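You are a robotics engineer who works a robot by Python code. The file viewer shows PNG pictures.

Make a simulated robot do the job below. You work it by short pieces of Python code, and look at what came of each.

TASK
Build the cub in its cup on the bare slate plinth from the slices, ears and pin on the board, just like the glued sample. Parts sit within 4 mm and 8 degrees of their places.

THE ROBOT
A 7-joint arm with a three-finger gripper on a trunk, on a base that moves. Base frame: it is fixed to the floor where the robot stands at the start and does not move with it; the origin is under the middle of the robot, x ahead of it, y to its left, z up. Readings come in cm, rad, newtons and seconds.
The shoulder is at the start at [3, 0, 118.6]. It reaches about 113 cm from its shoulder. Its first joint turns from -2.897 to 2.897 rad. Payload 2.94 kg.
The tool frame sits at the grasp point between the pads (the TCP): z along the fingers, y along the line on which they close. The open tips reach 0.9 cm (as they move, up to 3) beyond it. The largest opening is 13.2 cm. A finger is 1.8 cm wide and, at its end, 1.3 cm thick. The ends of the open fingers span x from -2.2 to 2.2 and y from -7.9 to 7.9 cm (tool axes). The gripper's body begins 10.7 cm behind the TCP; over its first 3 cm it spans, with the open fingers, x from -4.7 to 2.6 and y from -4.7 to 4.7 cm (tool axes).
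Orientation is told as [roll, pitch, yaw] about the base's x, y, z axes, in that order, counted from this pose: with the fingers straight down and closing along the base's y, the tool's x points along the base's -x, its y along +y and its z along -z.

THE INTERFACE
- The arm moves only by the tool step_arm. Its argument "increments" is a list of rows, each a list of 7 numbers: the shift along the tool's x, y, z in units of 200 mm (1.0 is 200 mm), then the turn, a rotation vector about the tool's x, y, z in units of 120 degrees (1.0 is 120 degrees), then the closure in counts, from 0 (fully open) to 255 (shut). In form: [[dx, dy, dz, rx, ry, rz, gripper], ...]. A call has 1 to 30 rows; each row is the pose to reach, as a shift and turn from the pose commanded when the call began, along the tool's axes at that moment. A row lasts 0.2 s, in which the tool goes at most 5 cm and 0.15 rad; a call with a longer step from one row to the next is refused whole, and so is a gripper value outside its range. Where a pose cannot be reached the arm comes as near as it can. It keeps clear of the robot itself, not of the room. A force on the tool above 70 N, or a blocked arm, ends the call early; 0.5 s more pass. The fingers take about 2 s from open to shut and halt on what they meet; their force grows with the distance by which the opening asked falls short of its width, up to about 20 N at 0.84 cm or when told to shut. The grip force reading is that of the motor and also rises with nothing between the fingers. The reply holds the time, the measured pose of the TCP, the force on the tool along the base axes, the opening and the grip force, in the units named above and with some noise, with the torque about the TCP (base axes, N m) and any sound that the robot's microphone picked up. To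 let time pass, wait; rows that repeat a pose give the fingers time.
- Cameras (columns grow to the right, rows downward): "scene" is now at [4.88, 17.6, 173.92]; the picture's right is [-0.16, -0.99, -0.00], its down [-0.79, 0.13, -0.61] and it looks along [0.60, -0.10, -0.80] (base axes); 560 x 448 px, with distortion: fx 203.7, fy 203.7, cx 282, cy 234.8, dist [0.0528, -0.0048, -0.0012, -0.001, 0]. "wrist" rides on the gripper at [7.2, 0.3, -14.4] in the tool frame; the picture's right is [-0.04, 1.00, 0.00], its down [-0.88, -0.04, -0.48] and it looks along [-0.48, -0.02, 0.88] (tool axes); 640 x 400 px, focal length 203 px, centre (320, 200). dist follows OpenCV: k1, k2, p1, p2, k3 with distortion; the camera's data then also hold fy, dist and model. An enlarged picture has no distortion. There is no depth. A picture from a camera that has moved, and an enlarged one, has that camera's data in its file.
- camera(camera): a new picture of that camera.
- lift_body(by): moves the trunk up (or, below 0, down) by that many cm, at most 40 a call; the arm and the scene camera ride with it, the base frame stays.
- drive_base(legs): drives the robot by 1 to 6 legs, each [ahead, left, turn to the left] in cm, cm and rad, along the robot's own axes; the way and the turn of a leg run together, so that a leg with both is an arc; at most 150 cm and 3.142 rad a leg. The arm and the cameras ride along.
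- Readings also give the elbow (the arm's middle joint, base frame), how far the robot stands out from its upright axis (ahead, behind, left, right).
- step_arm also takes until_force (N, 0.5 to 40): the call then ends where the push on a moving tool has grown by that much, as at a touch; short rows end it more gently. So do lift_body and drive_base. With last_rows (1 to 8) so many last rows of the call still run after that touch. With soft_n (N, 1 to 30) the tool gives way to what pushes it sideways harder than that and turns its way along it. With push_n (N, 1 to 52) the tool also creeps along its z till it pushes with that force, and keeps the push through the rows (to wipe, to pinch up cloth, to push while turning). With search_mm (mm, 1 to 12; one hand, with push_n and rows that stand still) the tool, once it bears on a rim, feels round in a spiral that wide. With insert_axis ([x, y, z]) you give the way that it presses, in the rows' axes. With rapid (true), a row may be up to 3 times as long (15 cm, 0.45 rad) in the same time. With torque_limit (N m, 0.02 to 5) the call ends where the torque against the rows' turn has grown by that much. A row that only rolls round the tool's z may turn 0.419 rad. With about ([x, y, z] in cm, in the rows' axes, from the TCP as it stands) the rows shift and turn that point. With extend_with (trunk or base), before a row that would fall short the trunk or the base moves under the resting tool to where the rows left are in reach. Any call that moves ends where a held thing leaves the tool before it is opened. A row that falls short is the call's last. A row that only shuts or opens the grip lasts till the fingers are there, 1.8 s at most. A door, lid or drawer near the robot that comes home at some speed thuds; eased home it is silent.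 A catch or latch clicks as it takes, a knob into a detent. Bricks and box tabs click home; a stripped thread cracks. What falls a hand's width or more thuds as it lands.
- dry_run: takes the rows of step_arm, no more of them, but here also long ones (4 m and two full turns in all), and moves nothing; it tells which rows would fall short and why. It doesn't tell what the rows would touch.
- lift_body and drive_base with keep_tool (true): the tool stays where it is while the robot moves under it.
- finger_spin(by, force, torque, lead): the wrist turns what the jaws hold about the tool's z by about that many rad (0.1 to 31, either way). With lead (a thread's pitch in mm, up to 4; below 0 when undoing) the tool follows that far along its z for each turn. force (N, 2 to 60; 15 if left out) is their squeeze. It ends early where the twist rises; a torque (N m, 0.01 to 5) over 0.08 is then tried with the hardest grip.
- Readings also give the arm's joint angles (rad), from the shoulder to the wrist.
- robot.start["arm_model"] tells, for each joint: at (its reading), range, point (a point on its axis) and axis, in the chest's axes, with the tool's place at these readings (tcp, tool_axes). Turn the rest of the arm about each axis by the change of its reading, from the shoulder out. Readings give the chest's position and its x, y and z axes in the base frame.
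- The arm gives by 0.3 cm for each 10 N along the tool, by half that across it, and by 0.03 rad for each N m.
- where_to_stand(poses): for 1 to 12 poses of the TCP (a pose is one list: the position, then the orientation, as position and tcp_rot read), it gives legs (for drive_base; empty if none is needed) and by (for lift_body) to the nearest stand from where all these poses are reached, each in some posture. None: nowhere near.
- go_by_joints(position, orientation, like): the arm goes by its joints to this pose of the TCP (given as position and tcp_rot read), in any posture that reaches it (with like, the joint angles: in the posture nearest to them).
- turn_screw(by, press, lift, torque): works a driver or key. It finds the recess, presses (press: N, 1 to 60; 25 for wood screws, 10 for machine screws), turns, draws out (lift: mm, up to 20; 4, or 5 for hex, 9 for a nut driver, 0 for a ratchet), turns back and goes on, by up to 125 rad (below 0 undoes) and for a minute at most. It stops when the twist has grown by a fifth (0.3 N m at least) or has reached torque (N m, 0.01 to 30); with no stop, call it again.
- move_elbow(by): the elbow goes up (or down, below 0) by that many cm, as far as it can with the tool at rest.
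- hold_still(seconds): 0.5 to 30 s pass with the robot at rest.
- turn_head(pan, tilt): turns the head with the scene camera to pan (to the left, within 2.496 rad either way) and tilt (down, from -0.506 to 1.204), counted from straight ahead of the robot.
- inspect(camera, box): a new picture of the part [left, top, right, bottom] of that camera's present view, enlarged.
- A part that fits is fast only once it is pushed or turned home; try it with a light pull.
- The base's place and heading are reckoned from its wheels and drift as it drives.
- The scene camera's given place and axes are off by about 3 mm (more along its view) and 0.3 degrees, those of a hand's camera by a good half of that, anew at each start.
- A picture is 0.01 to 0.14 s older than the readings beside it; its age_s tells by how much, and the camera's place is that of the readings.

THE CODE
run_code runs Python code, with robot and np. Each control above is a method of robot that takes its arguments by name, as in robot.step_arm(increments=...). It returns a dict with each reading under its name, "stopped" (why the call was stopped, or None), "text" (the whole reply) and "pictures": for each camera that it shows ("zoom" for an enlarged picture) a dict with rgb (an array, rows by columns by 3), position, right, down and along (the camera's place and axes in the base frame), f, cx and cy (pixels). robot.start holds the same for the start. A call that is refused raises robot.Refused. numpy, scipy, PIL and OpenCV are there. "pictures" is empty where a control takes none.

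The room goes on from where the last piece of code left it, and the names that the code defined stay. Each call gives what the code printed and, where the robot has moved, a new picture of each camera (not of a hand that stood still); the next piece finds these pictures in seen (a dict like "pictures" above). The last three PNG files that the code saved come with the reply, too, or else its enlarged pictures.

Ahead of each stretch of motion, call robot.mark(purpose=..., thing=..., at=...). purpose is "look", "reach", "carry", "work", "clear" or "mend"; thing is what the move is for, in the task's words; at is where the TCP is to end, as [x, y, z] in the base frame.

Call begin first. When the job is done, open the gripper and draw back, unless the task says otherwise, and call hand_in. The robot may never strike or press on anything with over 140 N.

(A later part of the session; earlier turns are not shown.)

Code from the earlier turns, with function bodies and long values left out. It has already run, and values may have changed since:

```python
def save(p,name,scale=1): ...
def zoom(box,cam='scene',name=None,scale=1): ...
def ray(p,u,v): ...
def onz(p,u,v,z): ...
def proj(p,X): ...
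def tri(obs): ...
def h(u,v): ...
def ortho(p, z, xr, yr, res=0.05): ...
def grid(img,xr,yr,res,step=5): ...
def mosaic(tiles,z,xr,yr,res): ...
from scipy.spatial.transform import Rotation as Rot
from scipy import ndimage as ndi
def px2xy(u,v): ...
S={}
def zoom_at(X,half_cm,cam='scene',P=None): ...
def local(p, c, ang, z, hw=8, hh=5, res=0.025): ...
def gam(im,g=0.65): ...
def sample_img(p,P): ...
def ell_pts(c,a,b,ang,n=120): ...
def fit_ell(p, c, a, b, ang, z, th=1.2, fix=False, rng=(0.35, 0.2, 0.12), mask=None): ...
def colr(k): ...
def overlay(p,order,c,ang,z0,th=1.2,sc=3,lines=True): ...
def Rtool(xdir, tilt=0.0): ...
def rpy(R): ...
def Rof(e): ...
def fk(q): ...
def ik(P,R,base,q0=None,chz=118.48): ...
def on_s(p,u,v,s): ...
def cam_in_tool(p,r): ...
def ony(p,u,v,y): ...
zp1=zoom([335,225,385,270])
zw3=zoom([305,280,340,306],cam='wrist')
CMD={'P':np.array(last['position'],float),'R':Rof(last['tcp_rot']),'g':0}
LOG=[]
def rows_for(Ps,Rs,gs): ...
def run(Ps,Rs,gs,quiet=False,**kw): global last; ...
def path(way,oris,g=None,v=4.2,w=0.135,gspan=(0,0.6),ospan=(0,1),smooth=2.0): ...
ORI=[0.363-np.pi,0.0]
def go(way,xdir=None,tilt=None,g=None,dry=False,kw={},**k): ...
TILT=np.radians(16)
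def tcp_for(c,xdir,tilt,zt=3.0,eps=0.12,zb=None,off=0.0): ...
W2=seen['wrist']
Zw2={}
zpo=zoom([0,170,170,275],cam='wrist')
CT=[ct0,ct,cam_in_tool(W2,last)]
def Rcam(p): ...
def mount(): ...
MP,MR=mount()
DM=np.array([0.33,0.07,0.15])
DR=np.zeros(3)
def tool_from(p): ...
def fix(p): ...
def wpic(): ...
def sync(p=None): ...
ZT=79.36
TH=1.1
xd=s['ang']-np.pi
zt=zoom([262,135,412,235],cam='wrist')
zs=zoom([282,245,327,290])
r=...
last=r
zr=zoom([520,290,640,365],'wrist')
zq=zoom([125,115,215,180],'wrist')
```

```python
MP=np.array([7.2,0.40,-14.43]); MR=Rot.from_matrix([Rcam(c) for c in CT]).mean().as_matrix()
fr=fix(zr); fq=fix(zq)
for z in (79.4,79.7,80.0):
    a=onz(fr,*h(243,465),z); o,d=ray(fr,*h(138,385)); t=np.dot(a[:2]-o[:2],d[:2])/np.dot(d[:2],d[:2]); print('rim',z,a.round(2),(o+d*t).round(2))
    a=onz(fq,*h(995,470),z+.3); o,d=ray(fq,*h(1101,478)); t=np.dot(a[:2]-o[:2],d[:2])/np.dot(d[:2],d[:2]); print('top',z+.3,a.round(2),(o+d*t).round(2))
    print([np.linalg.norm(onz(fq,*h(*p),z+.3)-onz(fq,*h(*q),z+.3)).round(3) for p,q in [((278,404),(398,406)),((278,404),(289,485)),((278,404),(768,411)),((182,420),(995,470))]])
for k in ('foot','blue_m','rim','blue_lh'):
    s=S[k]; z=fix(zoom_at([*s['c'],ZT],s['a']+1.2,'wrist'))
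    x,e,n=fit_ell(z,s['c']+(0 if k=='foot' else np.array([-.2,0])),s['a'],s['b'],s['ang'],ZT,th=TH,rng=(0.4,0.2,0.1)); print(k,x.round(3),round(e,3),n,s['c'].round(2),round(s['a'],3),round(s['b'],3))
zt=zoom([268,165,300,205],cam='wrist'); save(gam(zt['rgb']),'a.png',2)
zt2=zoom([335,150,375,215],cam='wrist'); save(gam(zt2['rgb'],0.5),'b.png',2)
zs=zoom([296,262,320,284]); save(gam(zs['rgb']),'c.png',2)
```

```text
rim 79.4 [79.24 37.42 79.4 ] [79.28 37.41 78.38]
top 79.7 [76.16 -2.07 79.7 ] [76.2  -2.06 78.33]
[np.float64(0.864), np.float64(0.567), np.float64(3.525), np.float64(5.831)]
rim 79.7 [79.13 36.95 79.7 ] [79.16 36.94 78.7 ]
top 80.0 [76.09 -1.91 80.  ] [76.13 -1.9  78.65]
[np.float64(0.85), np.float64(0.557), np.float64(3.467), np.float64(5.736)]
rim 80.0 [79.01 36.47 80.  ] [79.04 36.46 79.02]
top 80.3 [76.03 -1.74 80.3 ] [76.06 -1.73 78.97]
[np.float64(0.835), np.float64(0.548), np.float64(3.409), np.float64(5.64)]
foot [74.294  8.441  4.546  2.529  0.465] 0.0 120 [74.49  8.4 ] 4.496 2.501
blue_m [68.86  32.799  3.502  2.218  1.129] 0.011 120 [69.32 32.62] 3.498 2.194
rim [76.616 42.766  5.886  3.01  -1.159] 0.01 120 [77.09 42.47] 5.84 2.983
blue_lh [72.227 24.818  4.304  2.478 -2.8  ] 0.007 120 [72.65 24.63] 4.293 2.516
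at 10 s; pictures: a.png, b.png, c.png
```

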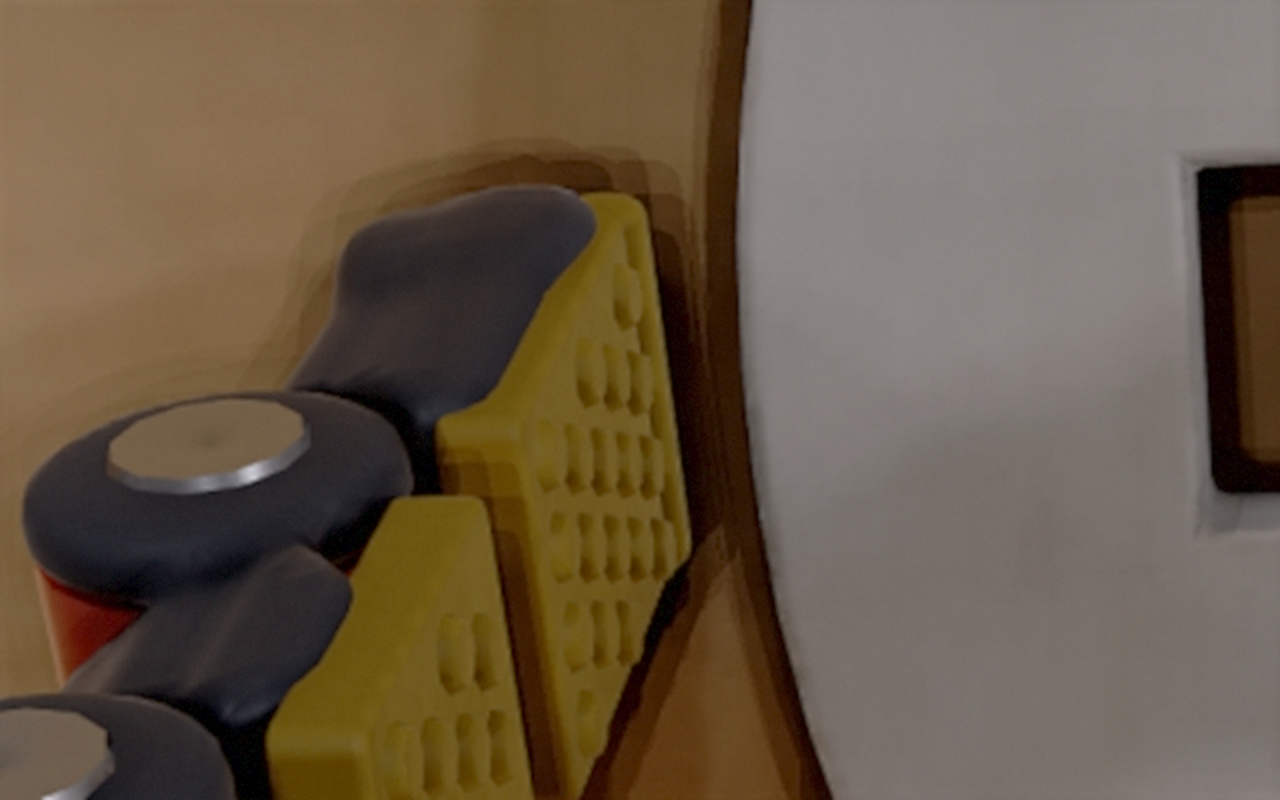

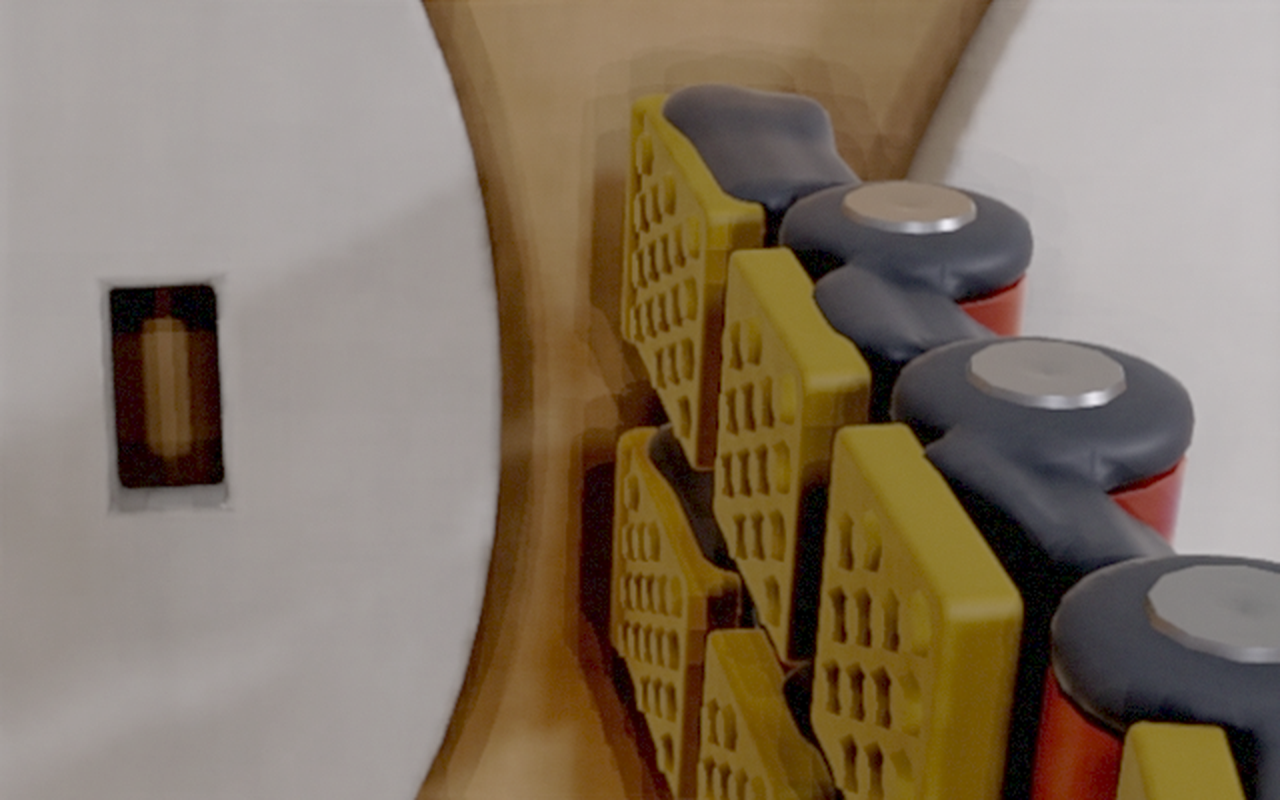

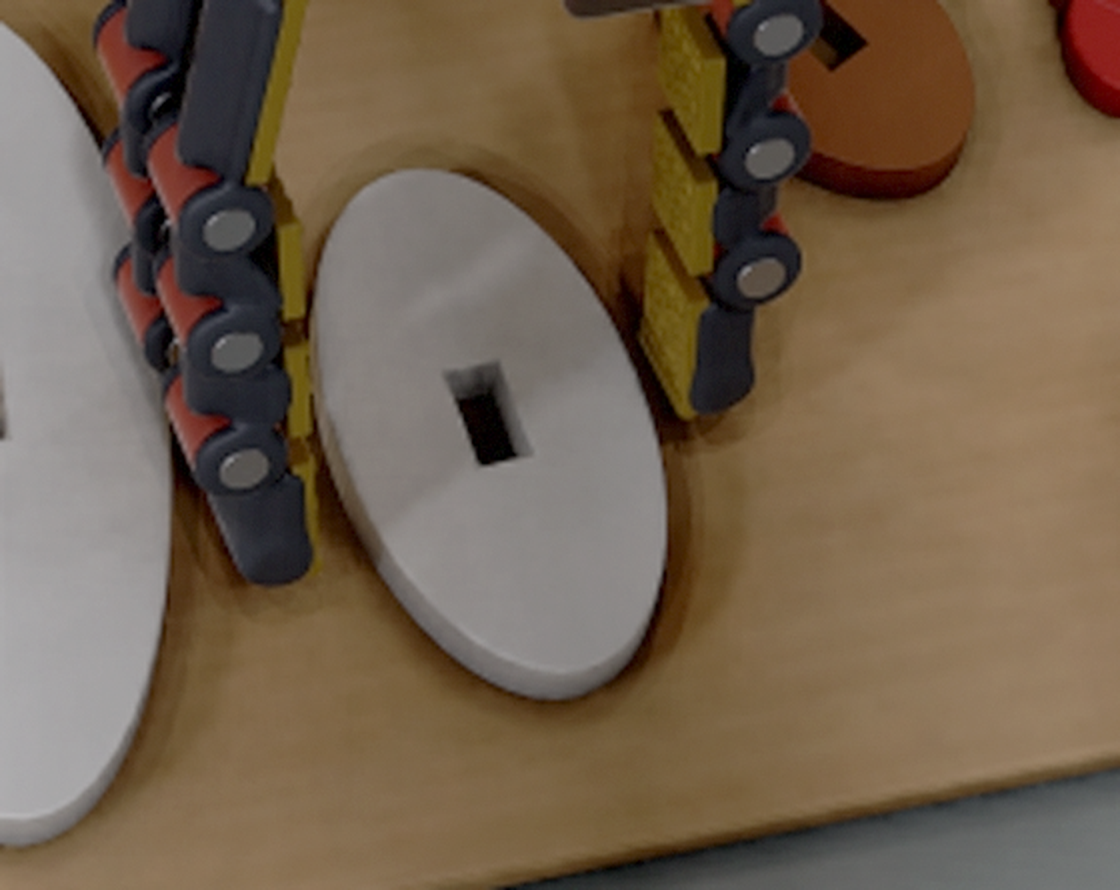

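```python
print(last['text'])
ZT=79.53; ZB=ZT-TH
s=S['saucer']; z=fix(zoom_at([*s['c'],ZT],s['a']+1.2,'wrist'))
P,R=tool_from(z if False else wpic())
def vis(X):
    q=(X-P)@R; return q[:,1]>7.5
x,e,n=fit_ell(z,s['c']+np.array([-.45,0.1]),s['a'],s['b'],s['ang'],ZT,th=TH,fix=True,rng=(0.3,0.2,0.1),mask=lambda X:((X-P)@R)[:,1]>9); print(x,e,n)
pts,_=ell_pts(x[:2],*x[2:],n=200); q=(np.c_[pts,np.full(200,ZT)]-P)@R
print(q[(q[:,1]<7)&(np.abs(q[:,0])<3.2)].round(2))
c=cam_in_tool(fix(zt),dict(position=P,tcp_rot=rpy(R))); c2=cam_in_tool(fix(zt2),dict(position=P,tcp_rot=rpy(R))); w=6.3/2
for q in [(641,198),(693,552)]: print('single',ony(c,*h(*q),-w).round(2))
for q in [(633,100),(622,335),(618,432),(612,645)]: print('double',ony(c2,*h(*q),w).round(2))
```

```text
time: 10.3
position: [75.09, 9.0, 82.16]
tcp_rot: [0.004, 0.283, 0.464]
wrist_force: [-0.4, 0.2, 3.5]
mean force: [-1.09, 0.0, 2.56]
wrist_torque: [0.12, 0.05, 0.01]
gripper_width: 6.3
grip_force: 1.0
joint angles: [0.012, 0.492, 0.675, 1.508, -0.04, 0.745, -0.079]
elbow: [60.43, 4.58, 143.47]
trunk travel left (down, up): [-25.0, 29.0]
robot x, y, heading: [27.18, -7.78, 0.361]
stands out: [63.8, 27.6, 27.5, 27.0]
chest position: [27.44, -7.73, 118.47]
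chest axes: [[0.9345, 0.3558, -0.0048], [-0.3558, 0.9345, -0.0009], [0.0042, 0.0026, 1.0]]
head pan, tilt: [-0.161, 0.916]
[73.01782764 16.43299122  7.22411938  3.01664889  0.28600167] 0.0013518149493753624 42
[[ 3.16  6.41  3.68]
 [ 3.02  6.31  3.64]
 [ 2.88  6.22  3.6 ]
 [ 2.73  6.13  3.56]
 [ 2.58  6.04  3.51]
 [ 2.42  5.95  3.46]
 [ 2.26  5.86  3.42]
 [ 2.09  5.77  3.37]
 [ 1.92  5.69  3.32]
 [ 1.75  5.61  3.27]
 [ 1.57  5.52  3.22]
 [ 1.39  5.45  3.16]
 [ 1.2   5.37  3.11]
 [ 1.01  5.29  3.05]
 [ 0.82  5.22  3.  ]
 [ 0.63  5.15  2.94]
 [ 0.43  5.08  2.88]
 [ 0.23  5.02  2.82]
 [ 0.03  4.95  2.76]
 [-0.18  4.89  2.7 ]
 [-0.38  4.83  2.64]
 [-0.59  4.78  2.58]
 [-0.8   4.73  2.52]
 [-1.01  4.68  2.46]
 [-1.23  4.63  2.4 ]
 [-1.44  4.58  2.34]
 [-1.65  4.54  2.27]
 [-1.87  4.5   2.21]
 [-2.08  4.47  2.15]
 [-2.3   4.44  2.08]
 [-2.51  4.41  2.02]
 [-2.73  4.38  1.96]
 [-2.94  4.36  1.9 ]
 [-3.16  4.34  1.83]]
single [ 0.83 -3.15  3.29]
single [-1.04 -3.15  3.38]
double [2.4  3.15 2.45]
double [0.64 3.15 2.54]
double [-0.14  3.15  2.55]
double [-1.88  3.15  2.45]
at 10 s; pictures: 133_zoom.png
```

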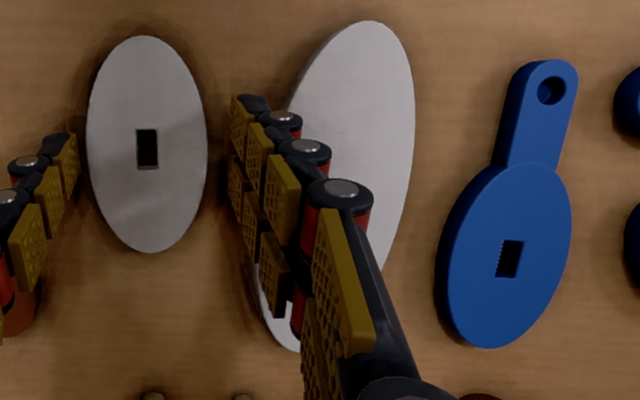

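```python
def cnt(w): return float(np.clip(round(255*(1-w/13.2)),0,255))
CMD.update(P=np.array([75.04,9.04,82.08]),R=Rof([0.002,0.284,0.4637]))
Pg=np.array([75.10,8.80,82.33]); Rg=Rtool(xd,TILT)
r=run([Pg]*2+[Pg]*3,[Rg]*5,[134,134,cnt(4.35),cnt(4.35),cnt(4.35)])
robot.mark(purpose='carry',thing='small white slice (saucer foot)',at=[93.0,-17.0,83.9])
r=go([Pg+[0,0,4]],v=2.5)
z=zoom([255,115,385,240],cam='wrist'); save(gam(z['rgb']),'a.png',2)
zs=zoom([292,252,324,284]); save(gam(zs['rgb']),'b.png',2)
```

```text
t 12.3 pos [75.15, 8.72, 82.39] err [ 0.05 -0.08  0.06] [-0.003  0.002  0.   ] F [0.6, 0.1, -0.3] T [0.03, 0.02, -0.03] w 4.93 gf 11.5 q [ 0.01  0.49  0.68  1.51 -0.05  0.74 -0.08] trunk [-25.0, 29.0]
   ['mean force: [-0.06, 0.03, 0.22]', "joints allow a turn about the tool's z of: [2.967, -2.793]"]
t 14.3 pos [75.03, 8.78, 86.4] err [-0.07 -0.02  0.07] [-0.003  0.002  0.   ] F [-0.7, -0.3, 0.3] T [-0.01, 0.03, -0.03] w 4.93 gf 11.2 q [ 0.01  0.42  0.65  1.55 -0.04  0.8  -0.08] trunk [-25.0, 29.0]
   ["joints allow a turn about the tool's z of: [2.967, -2.793]"]
at 14 s; pictures: scene, wrist, a.png, b.png
```

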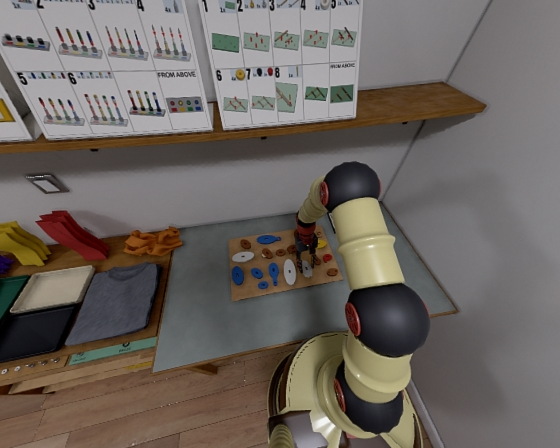

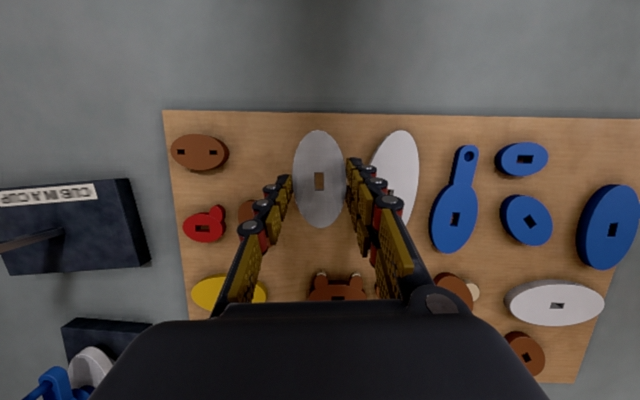

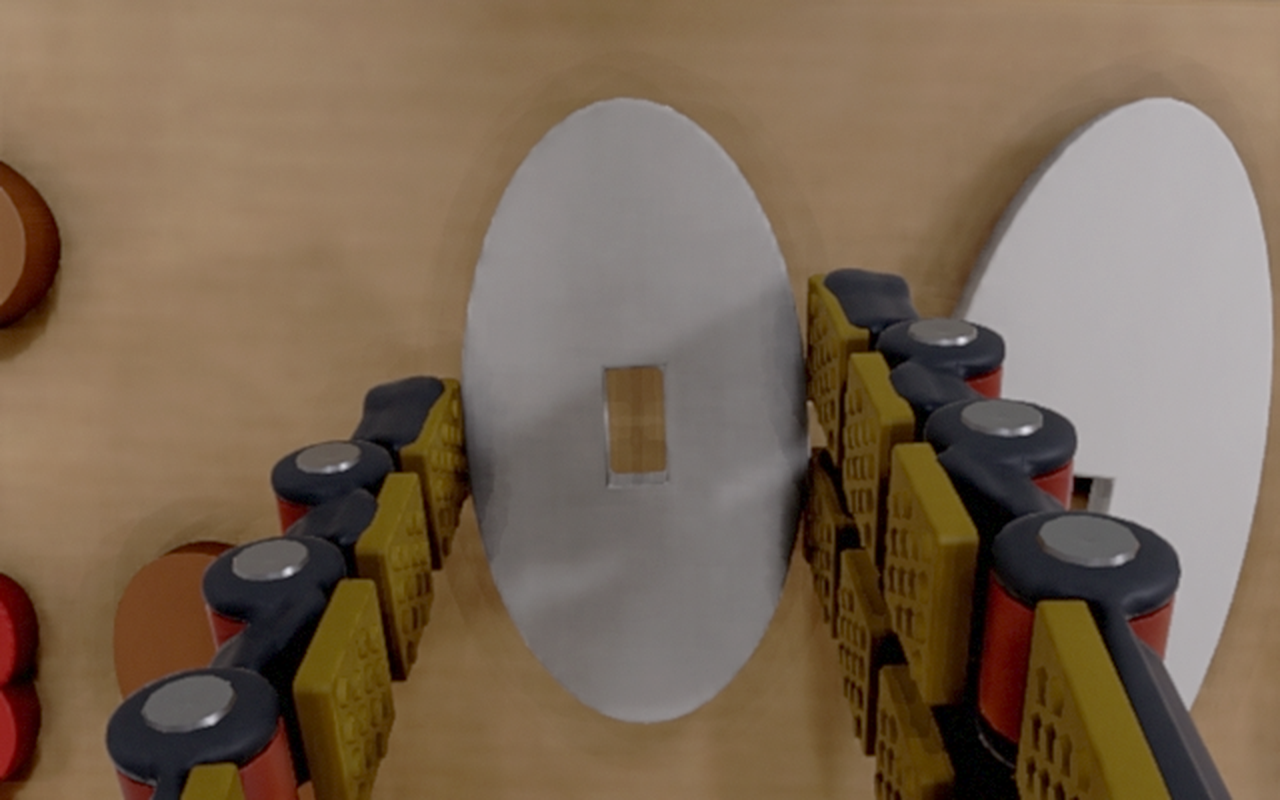

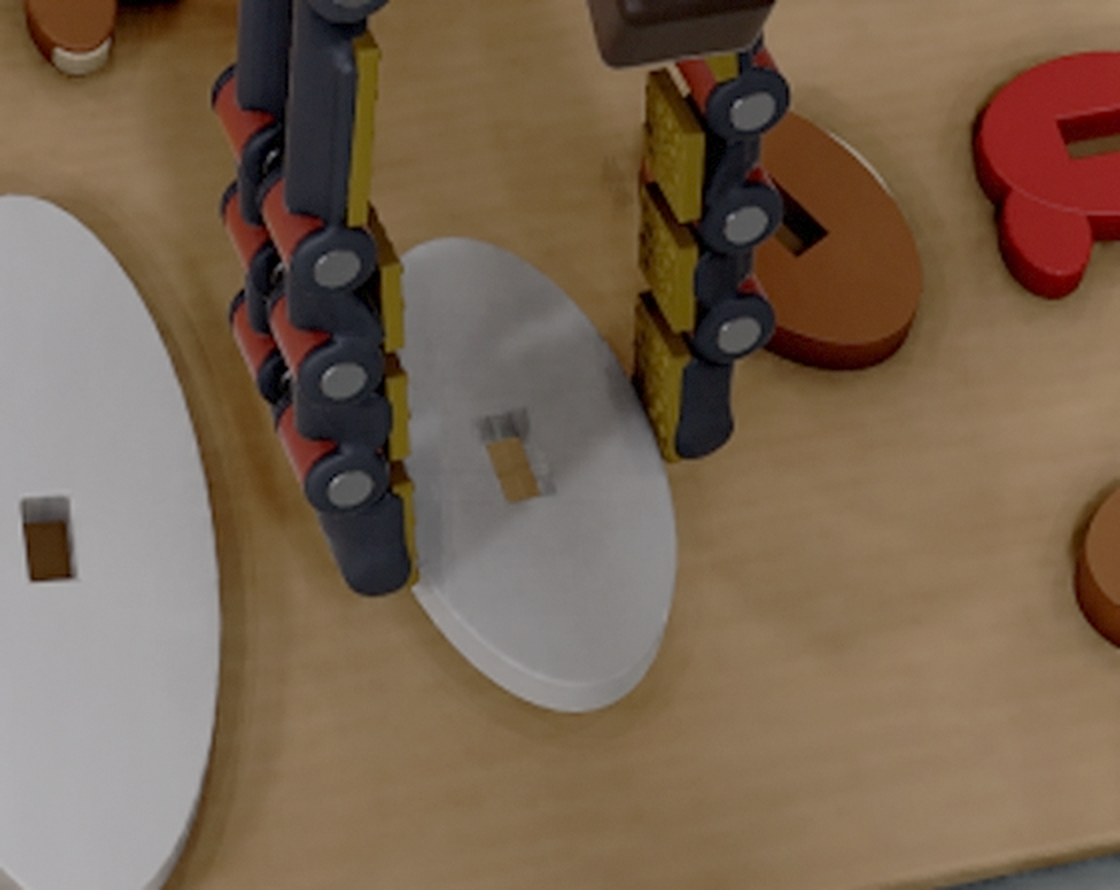

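```python
POST=np.array([92.95,-17.1]); PANG=np.radians(-60.8); ZTIP=98.6; ZPL=79.95
def tcam(p):
    # the picture's camera in the tool frame, from the fixed mount
    d=dict(p); d.pop('_f',None); d['position']=MP+DM; d['right'],d['down'],d['along']=(Rot.from_rotvec(DR).as_matrix()@MR).T; return d
def lcam(p,tilt):
    # camera in a level frame at the TCP: X along the tool's level +x, Z up
    d=tcam(p); R=Rtool(0,tilt)
    for k in ('position','right','down','along'): d[k]=R@d[k]
    return d
def rect_pts(c,a,b,ang,n=14):
    t=np.linspace(-0.75,0.75,n); o=np.ones(n)
    p=np.vstack([np.c_[t*a,o*b],np.c_[t*a,-o*b],np.c_[o*a,t*b],np.c_[-o*a,t*b]]); nn=np.vstack([np.c_[0*o,o],np.c_[0*o,-o],np.c_[o,0*o],np.c_[-o,0*o]])
    R=np.array([[np.cos(ang),-np.sin(ang)],[np.sin(ang),np.cos(ang)]]); return p@R.T+c[:2],nn@R.T
def inhand(k,tilt,dz,show=None,flip=0.0,c0=None):
    s=S[k]; p=lcam(wpic(),tilt); c0=np.array([2.8*np.sin(tilt),0]) if c0 is None else c0
    z=lcam(zoom_at([*c0,dz],s['a']+0.8,'wrist',p),tilt); best=None
    msk=lambda X:np.abs((X[:,0]-c0[0]))>min(2.4,0.55*s['a'])
    for dx in (-0.25,0,0.25):
        for dy in (-0.15,0.15):
            x,e,n=fit_ell(z,c0+[dx,dy],s['a'],s['b'],flip,dz,th=TH,rng=(0.3,0.15,0.1))
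            if best is None or e-n*1e-4<best[1]-best[2]*1e-4: best=(x,e,n)
    x,e,n=best; print('inhand',k,x[:4].round(3),'ang',np.degrees(x[4]).round(2),'e',round(e,3),n,'scale',round(x[2]/s['a'],4),round(x[3]/s['b'],4))
    return x,z
x,z=inhand('foot',TILT,-2.85); HX=x
def over(hx,xdir,tilt,zt):
    c,s_=np.cos(xdir),np.sin(xdir); o=np.array([c*hx[0]-s_*hx[1],s_*hx[0]+c*hx[1]]); return np.array([*(POST-o),zt])
xp=PANG-HX[4]; H=over(HX,xp,TILT,104.2); print(H)
r=go([CMD['P']+[2,-4,13],H+[-5,7,1.0],H],xp,TILT,smooth=3,v=4)
r=robot.hold_still(seconds=0.5); last=r; print(r['position'],r['tcp_rot'],tool_from(wpic())[0].round(2))
z=zoom([300,163,340,200],cam='wrist'); save(gam(z['rgb']),'a.png',2)
zs=zoom([338,215,385,262]); save(gam(zs['rgb']),'b.png',2)
```

```text
inhand foot [ 0.973 -0.071  4.52   2.501] ang -0.11 e 0.001 120 scale 1.0053 1.0001
[ 92.53529961 -16.21663778 104.2       ]
t 18.3 pos [92.64, -15.96, 104.29] err [0.1  0.26 0.09] [0.003 0.006 0.003] F [-0.2, 0.6, -0.1] T [-0.01, -0.01, 0.01] w 4.93 gf 11.3 q [ 0.41  0.29  0.45  1.53 -0.34  0.75 -1.9 ] trunk [-25.0, 29.0]
   ["joints allow a turn about the tool's z of: [4.887, -1.047]"]
[92.65, -15.97, 104.3] [0.006, 0.274, 2.086] [ 92.6  -15.93 104.31]
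at 19 s; pictures: scene, wrist, a.png, b.png
```

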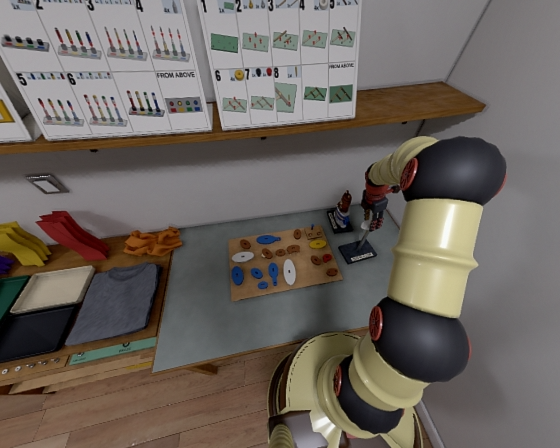

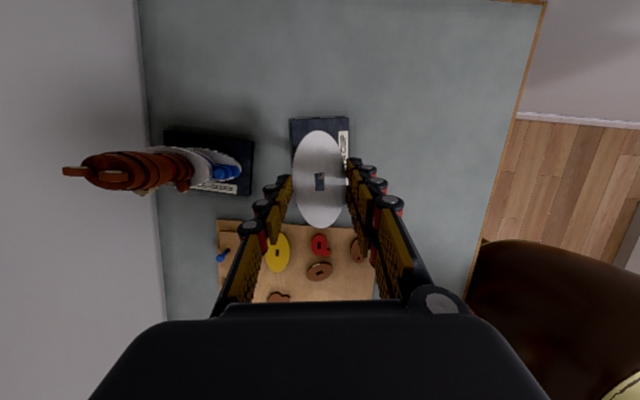

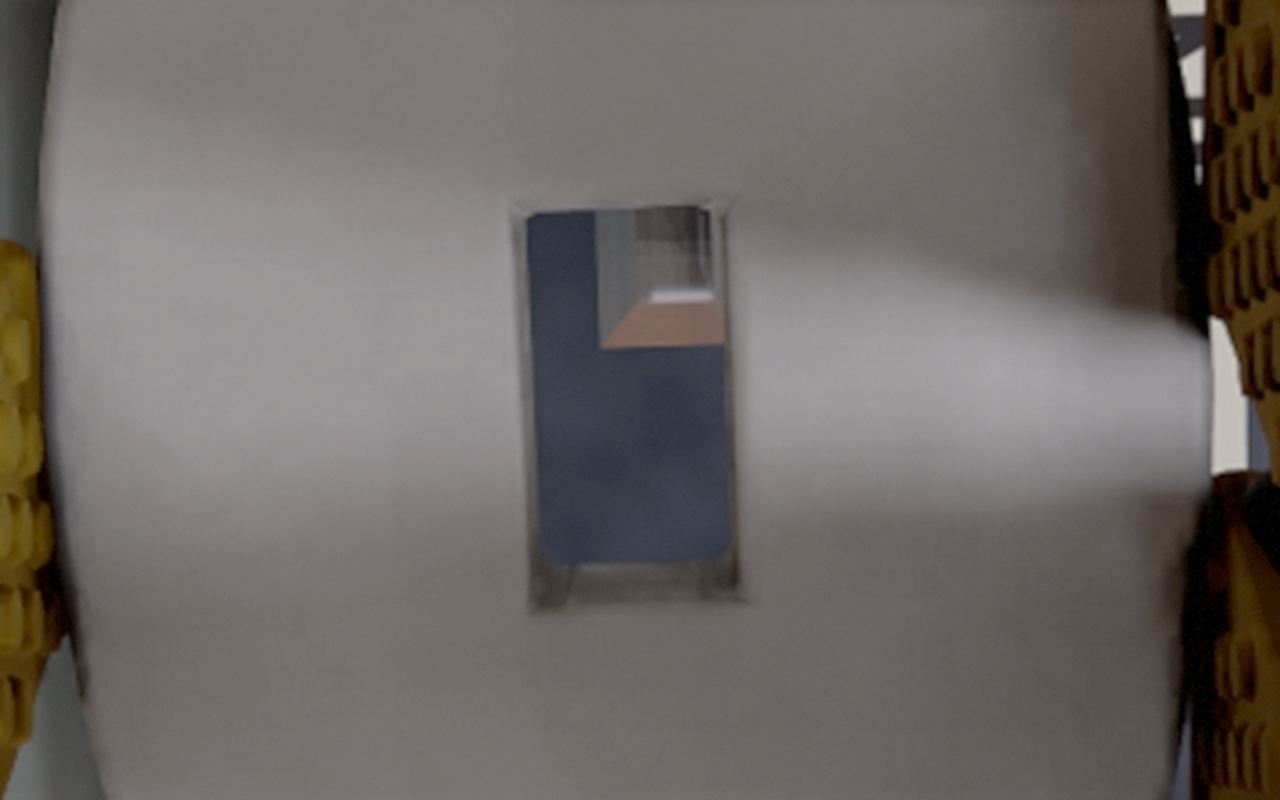

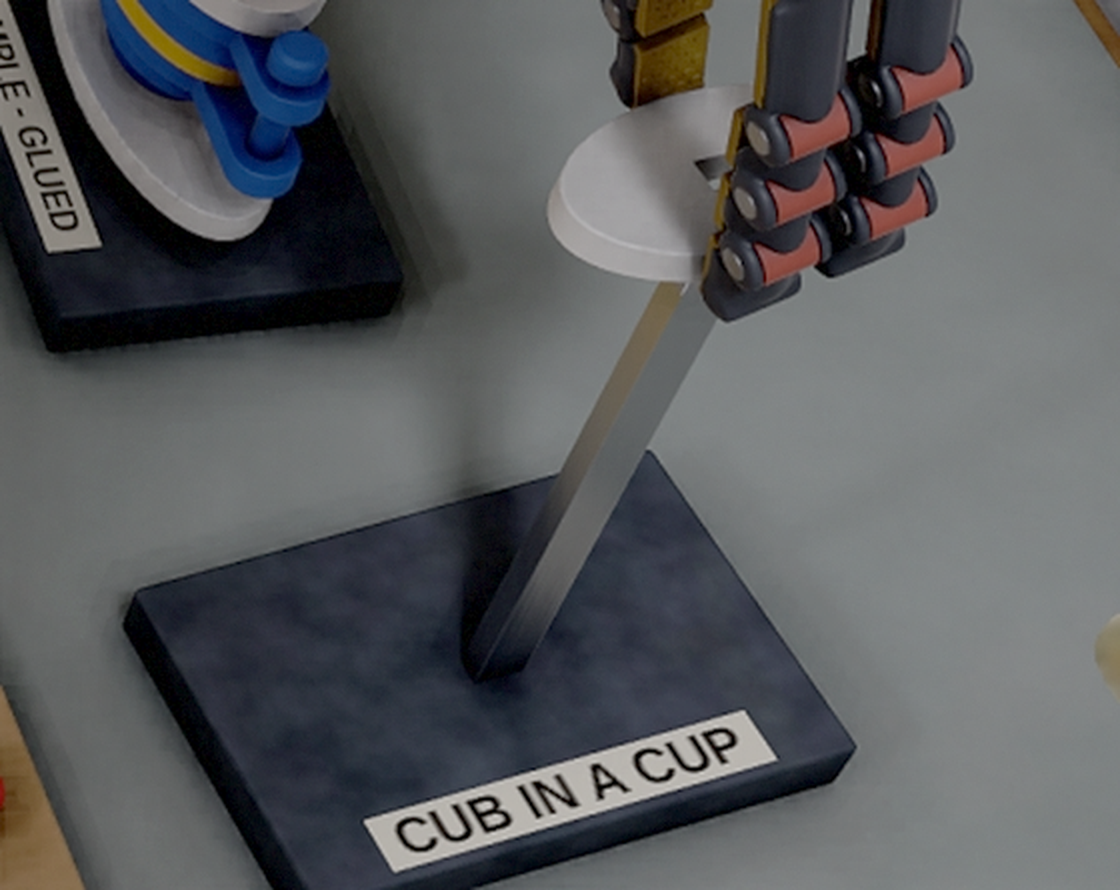

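```python
zl=lcam(z,TILT); Pn,Rn=tool_from(z)
sl=np.array([onz(zl,*h(*q),-2.85) for q in [(512,205),(728,198),(742,600),(530,610)]]); print(sl.round(3),sl.mean(0))
sb=np.array([onz(zl,*h(*q),-3.95) for q in [(527,214),(718,205),(729,560),(538,566)]]); print(sb.round(3),sb.mean(0))
for nm,q,zz in [('shoulder',(602,348),ZTIP-0.6),('sh2',(723,345),ZTIP-0.6),('sh3',(596,212),ZTIP-0.6),('flatL',(641,299),ZTIP),('flatR',(716,297),ZTIP)]:
    print(nm,onz(zl,*h(*q),zz-Pn[2]).round(3),onz(fix(z),*h(*q),zz).round(3))
# the post as the head camera saw it, tied to the label
for nm,q in [('lab',(381,656)),('lab',(414,711)),('lab',(779,543))]: print(nm,onz(zp1,*h(*q),ZPL).round(2))
for zz in (97.8,98.2,98.6):
    print(zz,[onz(zp1,*h(*q),zz).round(2)[:2] for q in [(697,83),(712,109),(771,94)]],[onz(zp1,*h(*q),zz+0.5).round(2)[:2] for q in [(718,71),(725,83),(763,73),(757,64)]])
print('w1',[onz(fix(zw3),*h(*q),98.1).round(2) for q in [(683,532),(358,570)]])
zsa=zoom([55,125,255,205],cam='wrist'); save(gam(zsa['rgb']),'a.png',2)
zpl_=zoom([280,105,360,185],cam='wrist'); save(gam(zpl_['rgb']),'b.png',2)
```

```text
[[ 1.823  0.363 -2.85 ]
 [ 1.815 -0.553 -2.85 ]
 [ 0.09  -0.549 -2.85 ]
 [ 0.082  0.368 -2.85 ]] [ 0.95220642 -0.09282077 -2.85      ]
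[[ 1.692  0.346 -3.95 ]
 [ 1.698 -0.511 -3.95 ]
 [ 0.087 -0.501 -3.95 ]
 [ 0.094  0.371 -3.95 ]] [ 0.89287905 -0.07381633 -3.95      ]
shoulder [ 0.812  0.096 -6.31 ] [ 93.039 -16.579  98.   ]
sh2 [ 0.803 -0.515 -6.31 ] [ 92.502 -16.872  98.   ]
sh3 [ 1.496  0.097 -6.31 ] [ 93.377 -17.175  98.   ]
flatL [ 1.112 -0.121 -5.71 ] [ 93.003 -16.949  98.6  ]
flatR [ 1.107 -0.489 -5.71 ] [ 92.68  -17.125  98.6  ]
lab [ 87.46 -14.15  79.95]
lab [ 85.91 -15.01  79.95]
lab [ 93.29 -24.79  79.95]
97.8 [array([ 93.48, -16.94]), array([ 92.73, -17.26]), array([ 93.49, -18.67])] [array([ 93.51, -17.27]), array([ 93.17, -17.42]), array([ 93.67, -18.33]), array([ 93.93, -18.2 ])]
98.2 [array([ 93.12, -16.8 ]), array([ 92.37, -17.11]), array([ 93.13, -18.52])] [array([ 93.15, -17.13]), array([ 92.81, -17.27]), array([ 93.31, -18.18]), array([ 93.56, -18.05])]
98.6 [array([ 92.76, -16.66]), array([ 92.02, -16.97]), array([ 92.77, -18.37])] [array([ 92.79, -16.98]), array([ 92.45, -17.13]), array([ 92.94, -18.02]), array([ 93.2, -17.9])]
w1 [array([ 91.65, -16.91,  98.1 ]), array([ 92.38, -18.25,  98.1 ])]
at 19 s; pictures: a.png, b.png
```

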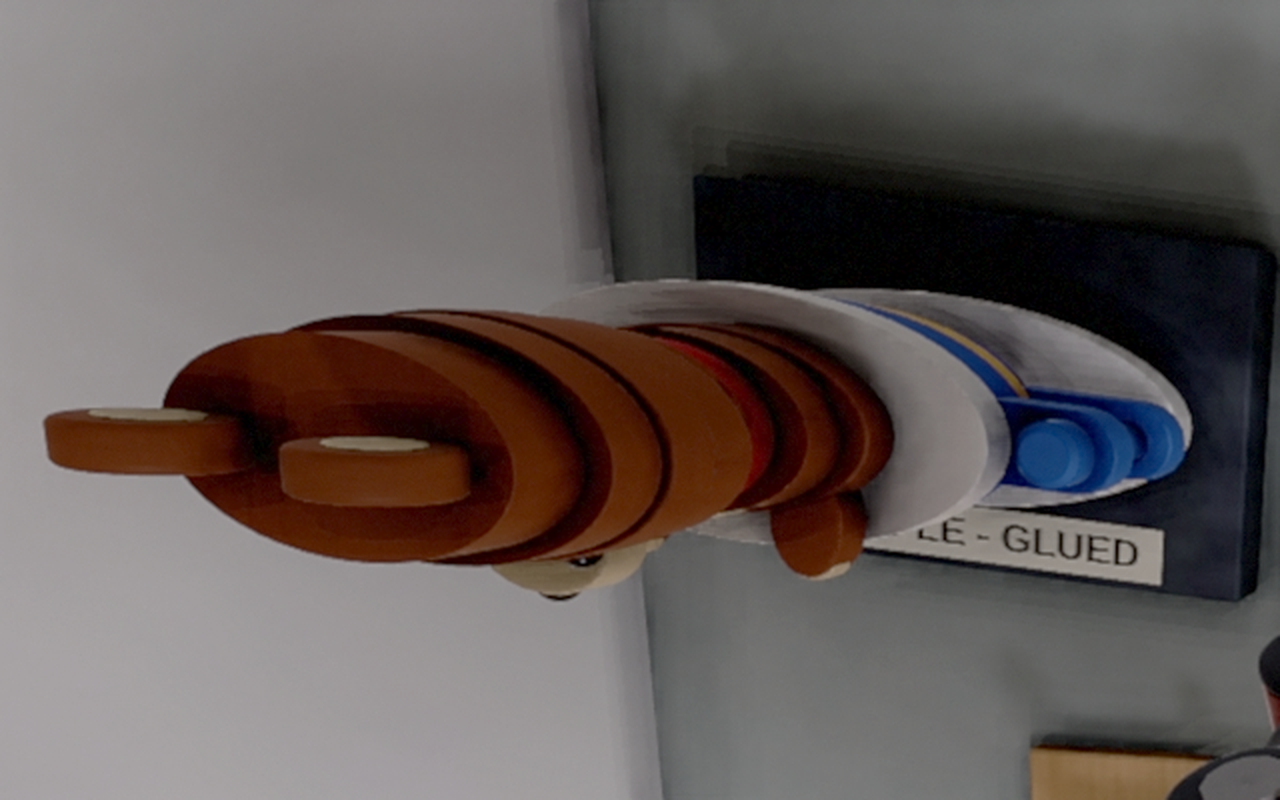

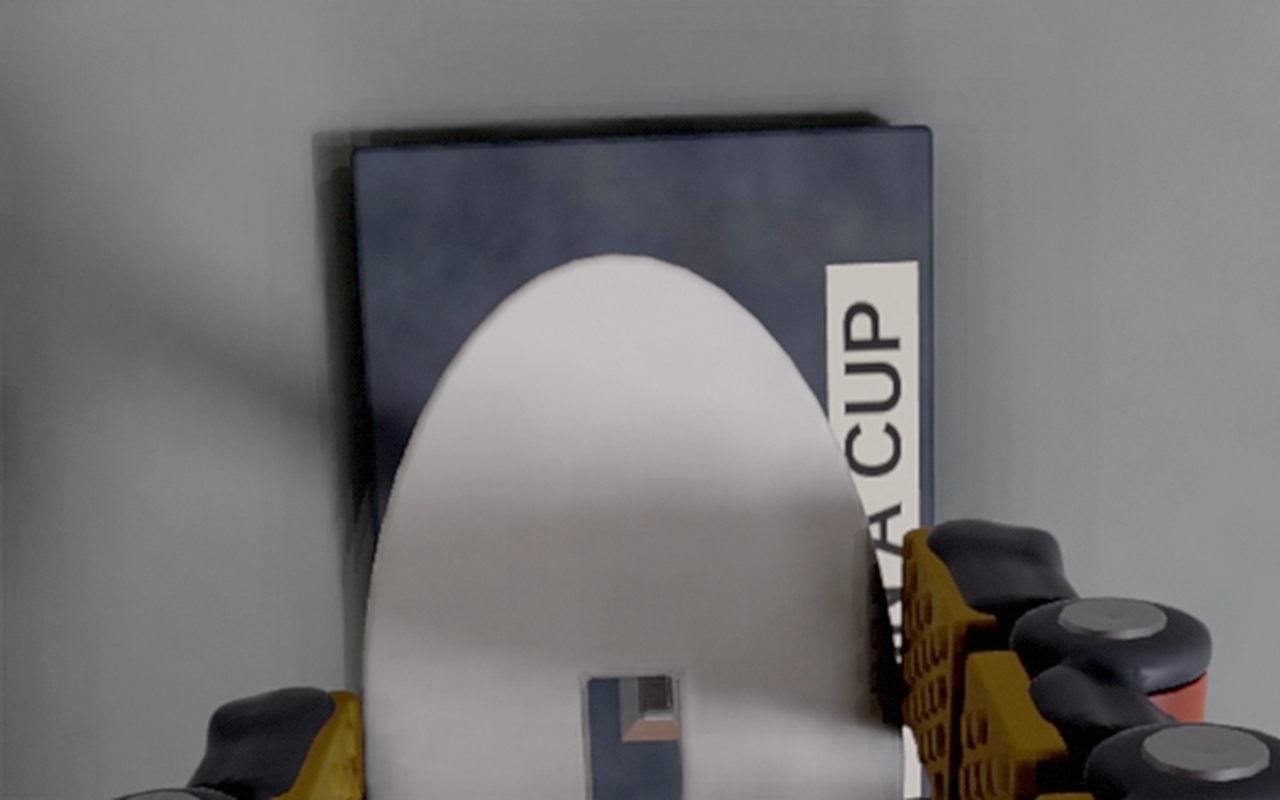

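```python
for q in [(353,149),(931,127),(826,265),(919,261)]: print(onz(fix(zpl_),*h(*q),ZPL).round(2))
for q in [(122,265),(78,159),(592,412),(606,460),(505,419)]: print('W2',onz(fix(zpo),*h(*q),ZPL).round(2))
def lev(d,xdir=None):
    xdir=ORI[0] if xdir is None else xdir; c,s_=np.cos(xdir),np.sin(xdir); return np.array([c*d[0]-s_*d[1],s_*d[0]+c*d[1],d[2]])
def nudge(d,n=3,dyaw=0.0,hold=1,**kw):
    P0=CMD['P']; x0=ORI[0]; fr=[(i+1)/n for i in range(n)]+[1.0]*hold
    r=run([P0+np.array(d)*f for f in fr],[Rot.from_euler('z',dyaw*f).as_matrix()@CMD['R'] for f in fr],[CMD['g']]*len(fr),**kw); ORI[0]=x0+dyaw; return r
r=nudge(lev([0.66,-0.225,-1.2]),dyaw=-0.003)
print(tool_from(wpic())[0].round(2))
def slotview(tilt,dz,hx,name='a.png'):
    p=lcam(wpic(),tilt); z=zoom_at([hx[0],hx[1],dz],1.5,'wrist',p); save(gam(z['rgb']),name,2); return z
z=slotview(TILT,-2.85,HX)
```

```text
[101.81 -22.1   79.95]
[ 92.4  -27.35  79.95]
[ 92.98 -24.31  79.95]
[ 91.45 -25.17  79.95]
W2 [ 92.82 -23.98  79.95]
W2 [ 91.3  -24.81  79.95]
W2 [ 92.15 -16.6   79.95]
W2 [ 92.9  -16.25  79.95]
W2 [ 92.88 -17.9   79.95]
t 19.8 pos [92.81, -16.78, 102.98] err [ 0.15  0.12 -0.02] [0.003 0.009 0.005] F [0.1, 0.1, -0.5] T [0.02, -0.02, 0.03] w 4.93 gf 12.1 q [ 0.42  0.3   0.46  1.52 -0.35  0.74 -1.9 ] trunk [-25.0, 29.0]
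   ["joints allow a turn about the tool's z of: [4.887, -1.047]"]
[ 93.05 -16.64 103.  ]
at 20 s; pictures: scene, wrist, a.png
```

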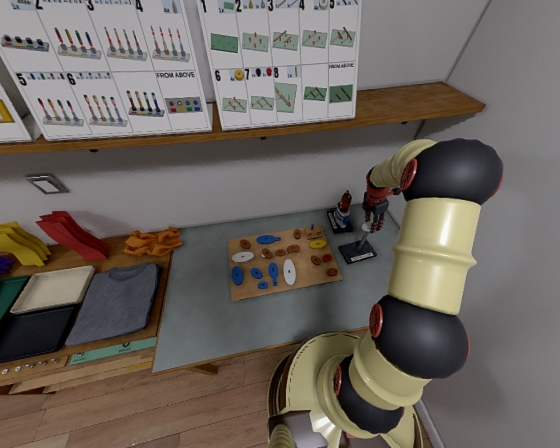

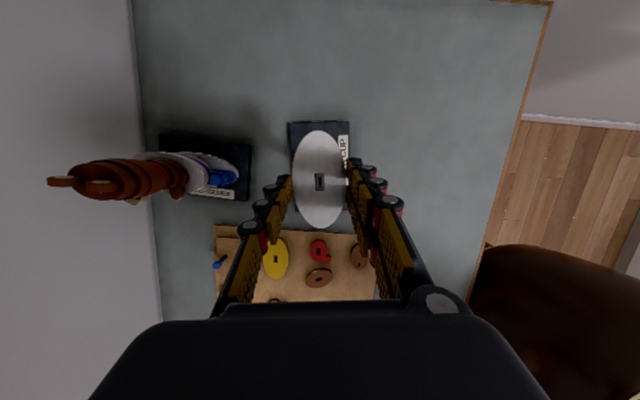

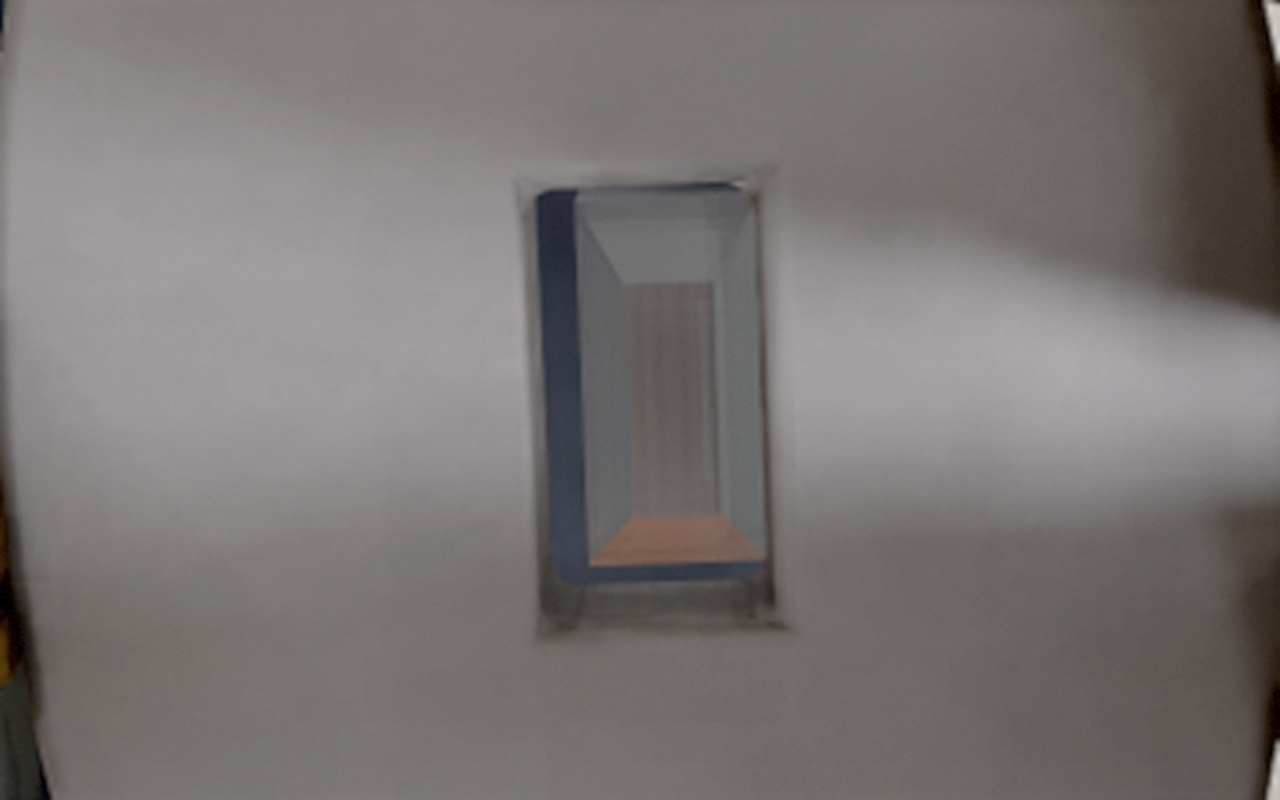

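```python
zl=lcam(z,TILT); zt_=last['position'][2]
fl=np.array([onz(zl,*h(*q),98.7-zt_) for q in [(623,284),(716,282),(720,514),(631,517)]]); print(fl.round(3),fl.mean(0))
sh=np.array([onz(zl,*h(*q),98.1-zt_) for q in [(579,207),(757,200),(765,560),(588,566)]]); print(sh.round(3),sh.mean(0))
sl=np.array([onz(zl,*h(*q),-2.85) for q in [(521,181),(766,172),(780,626),(538,634)]]); print(sl.round(3),sl.mean(0))
x,_=inhand('foot',TILT,-2.85)
```

```text
[[ 1.275  0.028 -4.28 ]
 [ 1.268 -0.352 -4.28 ]
 [ 0.313 -0.331 -4.28 ]
 [ 0.315  0.037 -4.28 ]] [ 0.7927797  -0.15432966 -4.28      ]
[[ 1.544  0.214 -4.88 ]
 [ 1.543 -0.533 -4.88 ]
 [ 0.018 -0.51  -4.88 ]
 [ 0.022  0.244 -4.88 ]] [ 0.78215093 -0.14645667 -4.88      ]
[[ 1.823  0.361 -2.85 ]
 [ 1.82  -0.565 -2.85 ]
 [ 0.082 -0.554 -2.85 ]
 [ 0.087  0.378 -2.85 ]] [ 0.95305113 -0.09497308 -2.85      ]
inhand foot [ 0.959 -0.076  4.522  2.507] ang 0.04 e 0.009 120 scale 1.0056 1.0023
at 20 s; pictures: 156_zoom.png
```

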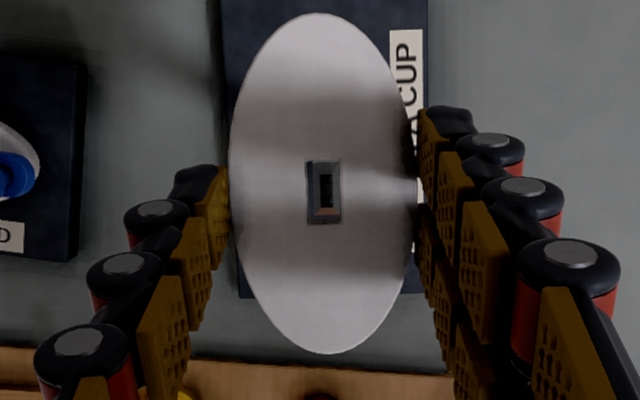

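```python
def down(dxy,dz,step=0.3,uf=3.0,first=2,dyaw=0.0,quiet=False):
    P0=CMD['P']; n=int(np.ceil(abs(dz)/step)); Ps=[];Rs=[]
    for i in range(n):
        f=min(1,(i+1)/first); Ps.append(P0+lev([dxy[0]*f,dxy[1]*f,dz*(i+1)/n])); Rs.append(Rot.from_euler('z',dyaw*f).as_matrix()@CMD['R'])
    r=run(Ps,Rs,[CMD['g']]*n,until_force=uf,quiet=quiet); ORI[0]+=dyaw; return r
r=down([-0.16,-0.06],-2.7,dyaw=-0.008)
z=slotview(TILT,-2.85,HX)
x,_=inhand('foot',TILT,-2.85)
zs=zoom([338,215,385,262]); save(gam(zs['rgb']),'b.png',2)
```

```text
STOPPED: stopped in row 10: the force on the tool changed by as much as was asked; the commanded pose now lies on the row's line, as far along as the tool got
t 22.4 pos [92.62, -16.7, 100.64] err [0.09 0.09 0.34] [ 0.006 -0.001  0.004] F [1.4, 1.8, 0.2] T [0.08, -0.05, 0.02] w 4.93 gf 11.8 q [ 0.42  0.32  0.49  1.53 -0.36  0.68 -1.87] trunk [-25.0, 29.0]
   ["joints allow a turn about the tool's z of: [4.887, -1.047]", "stopped in row 10: the force on the tool changed by as much as was asked; the commanded pose now lies on the row's line, as far along as the tool got"]
inhand foot [ 0.934 -0.071  4.533  2.507] ang -0.04 e 0.008 120 scale 1.0083 1.0026
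at 22 s; pictures: scene, wrist, a.png, b.png
```

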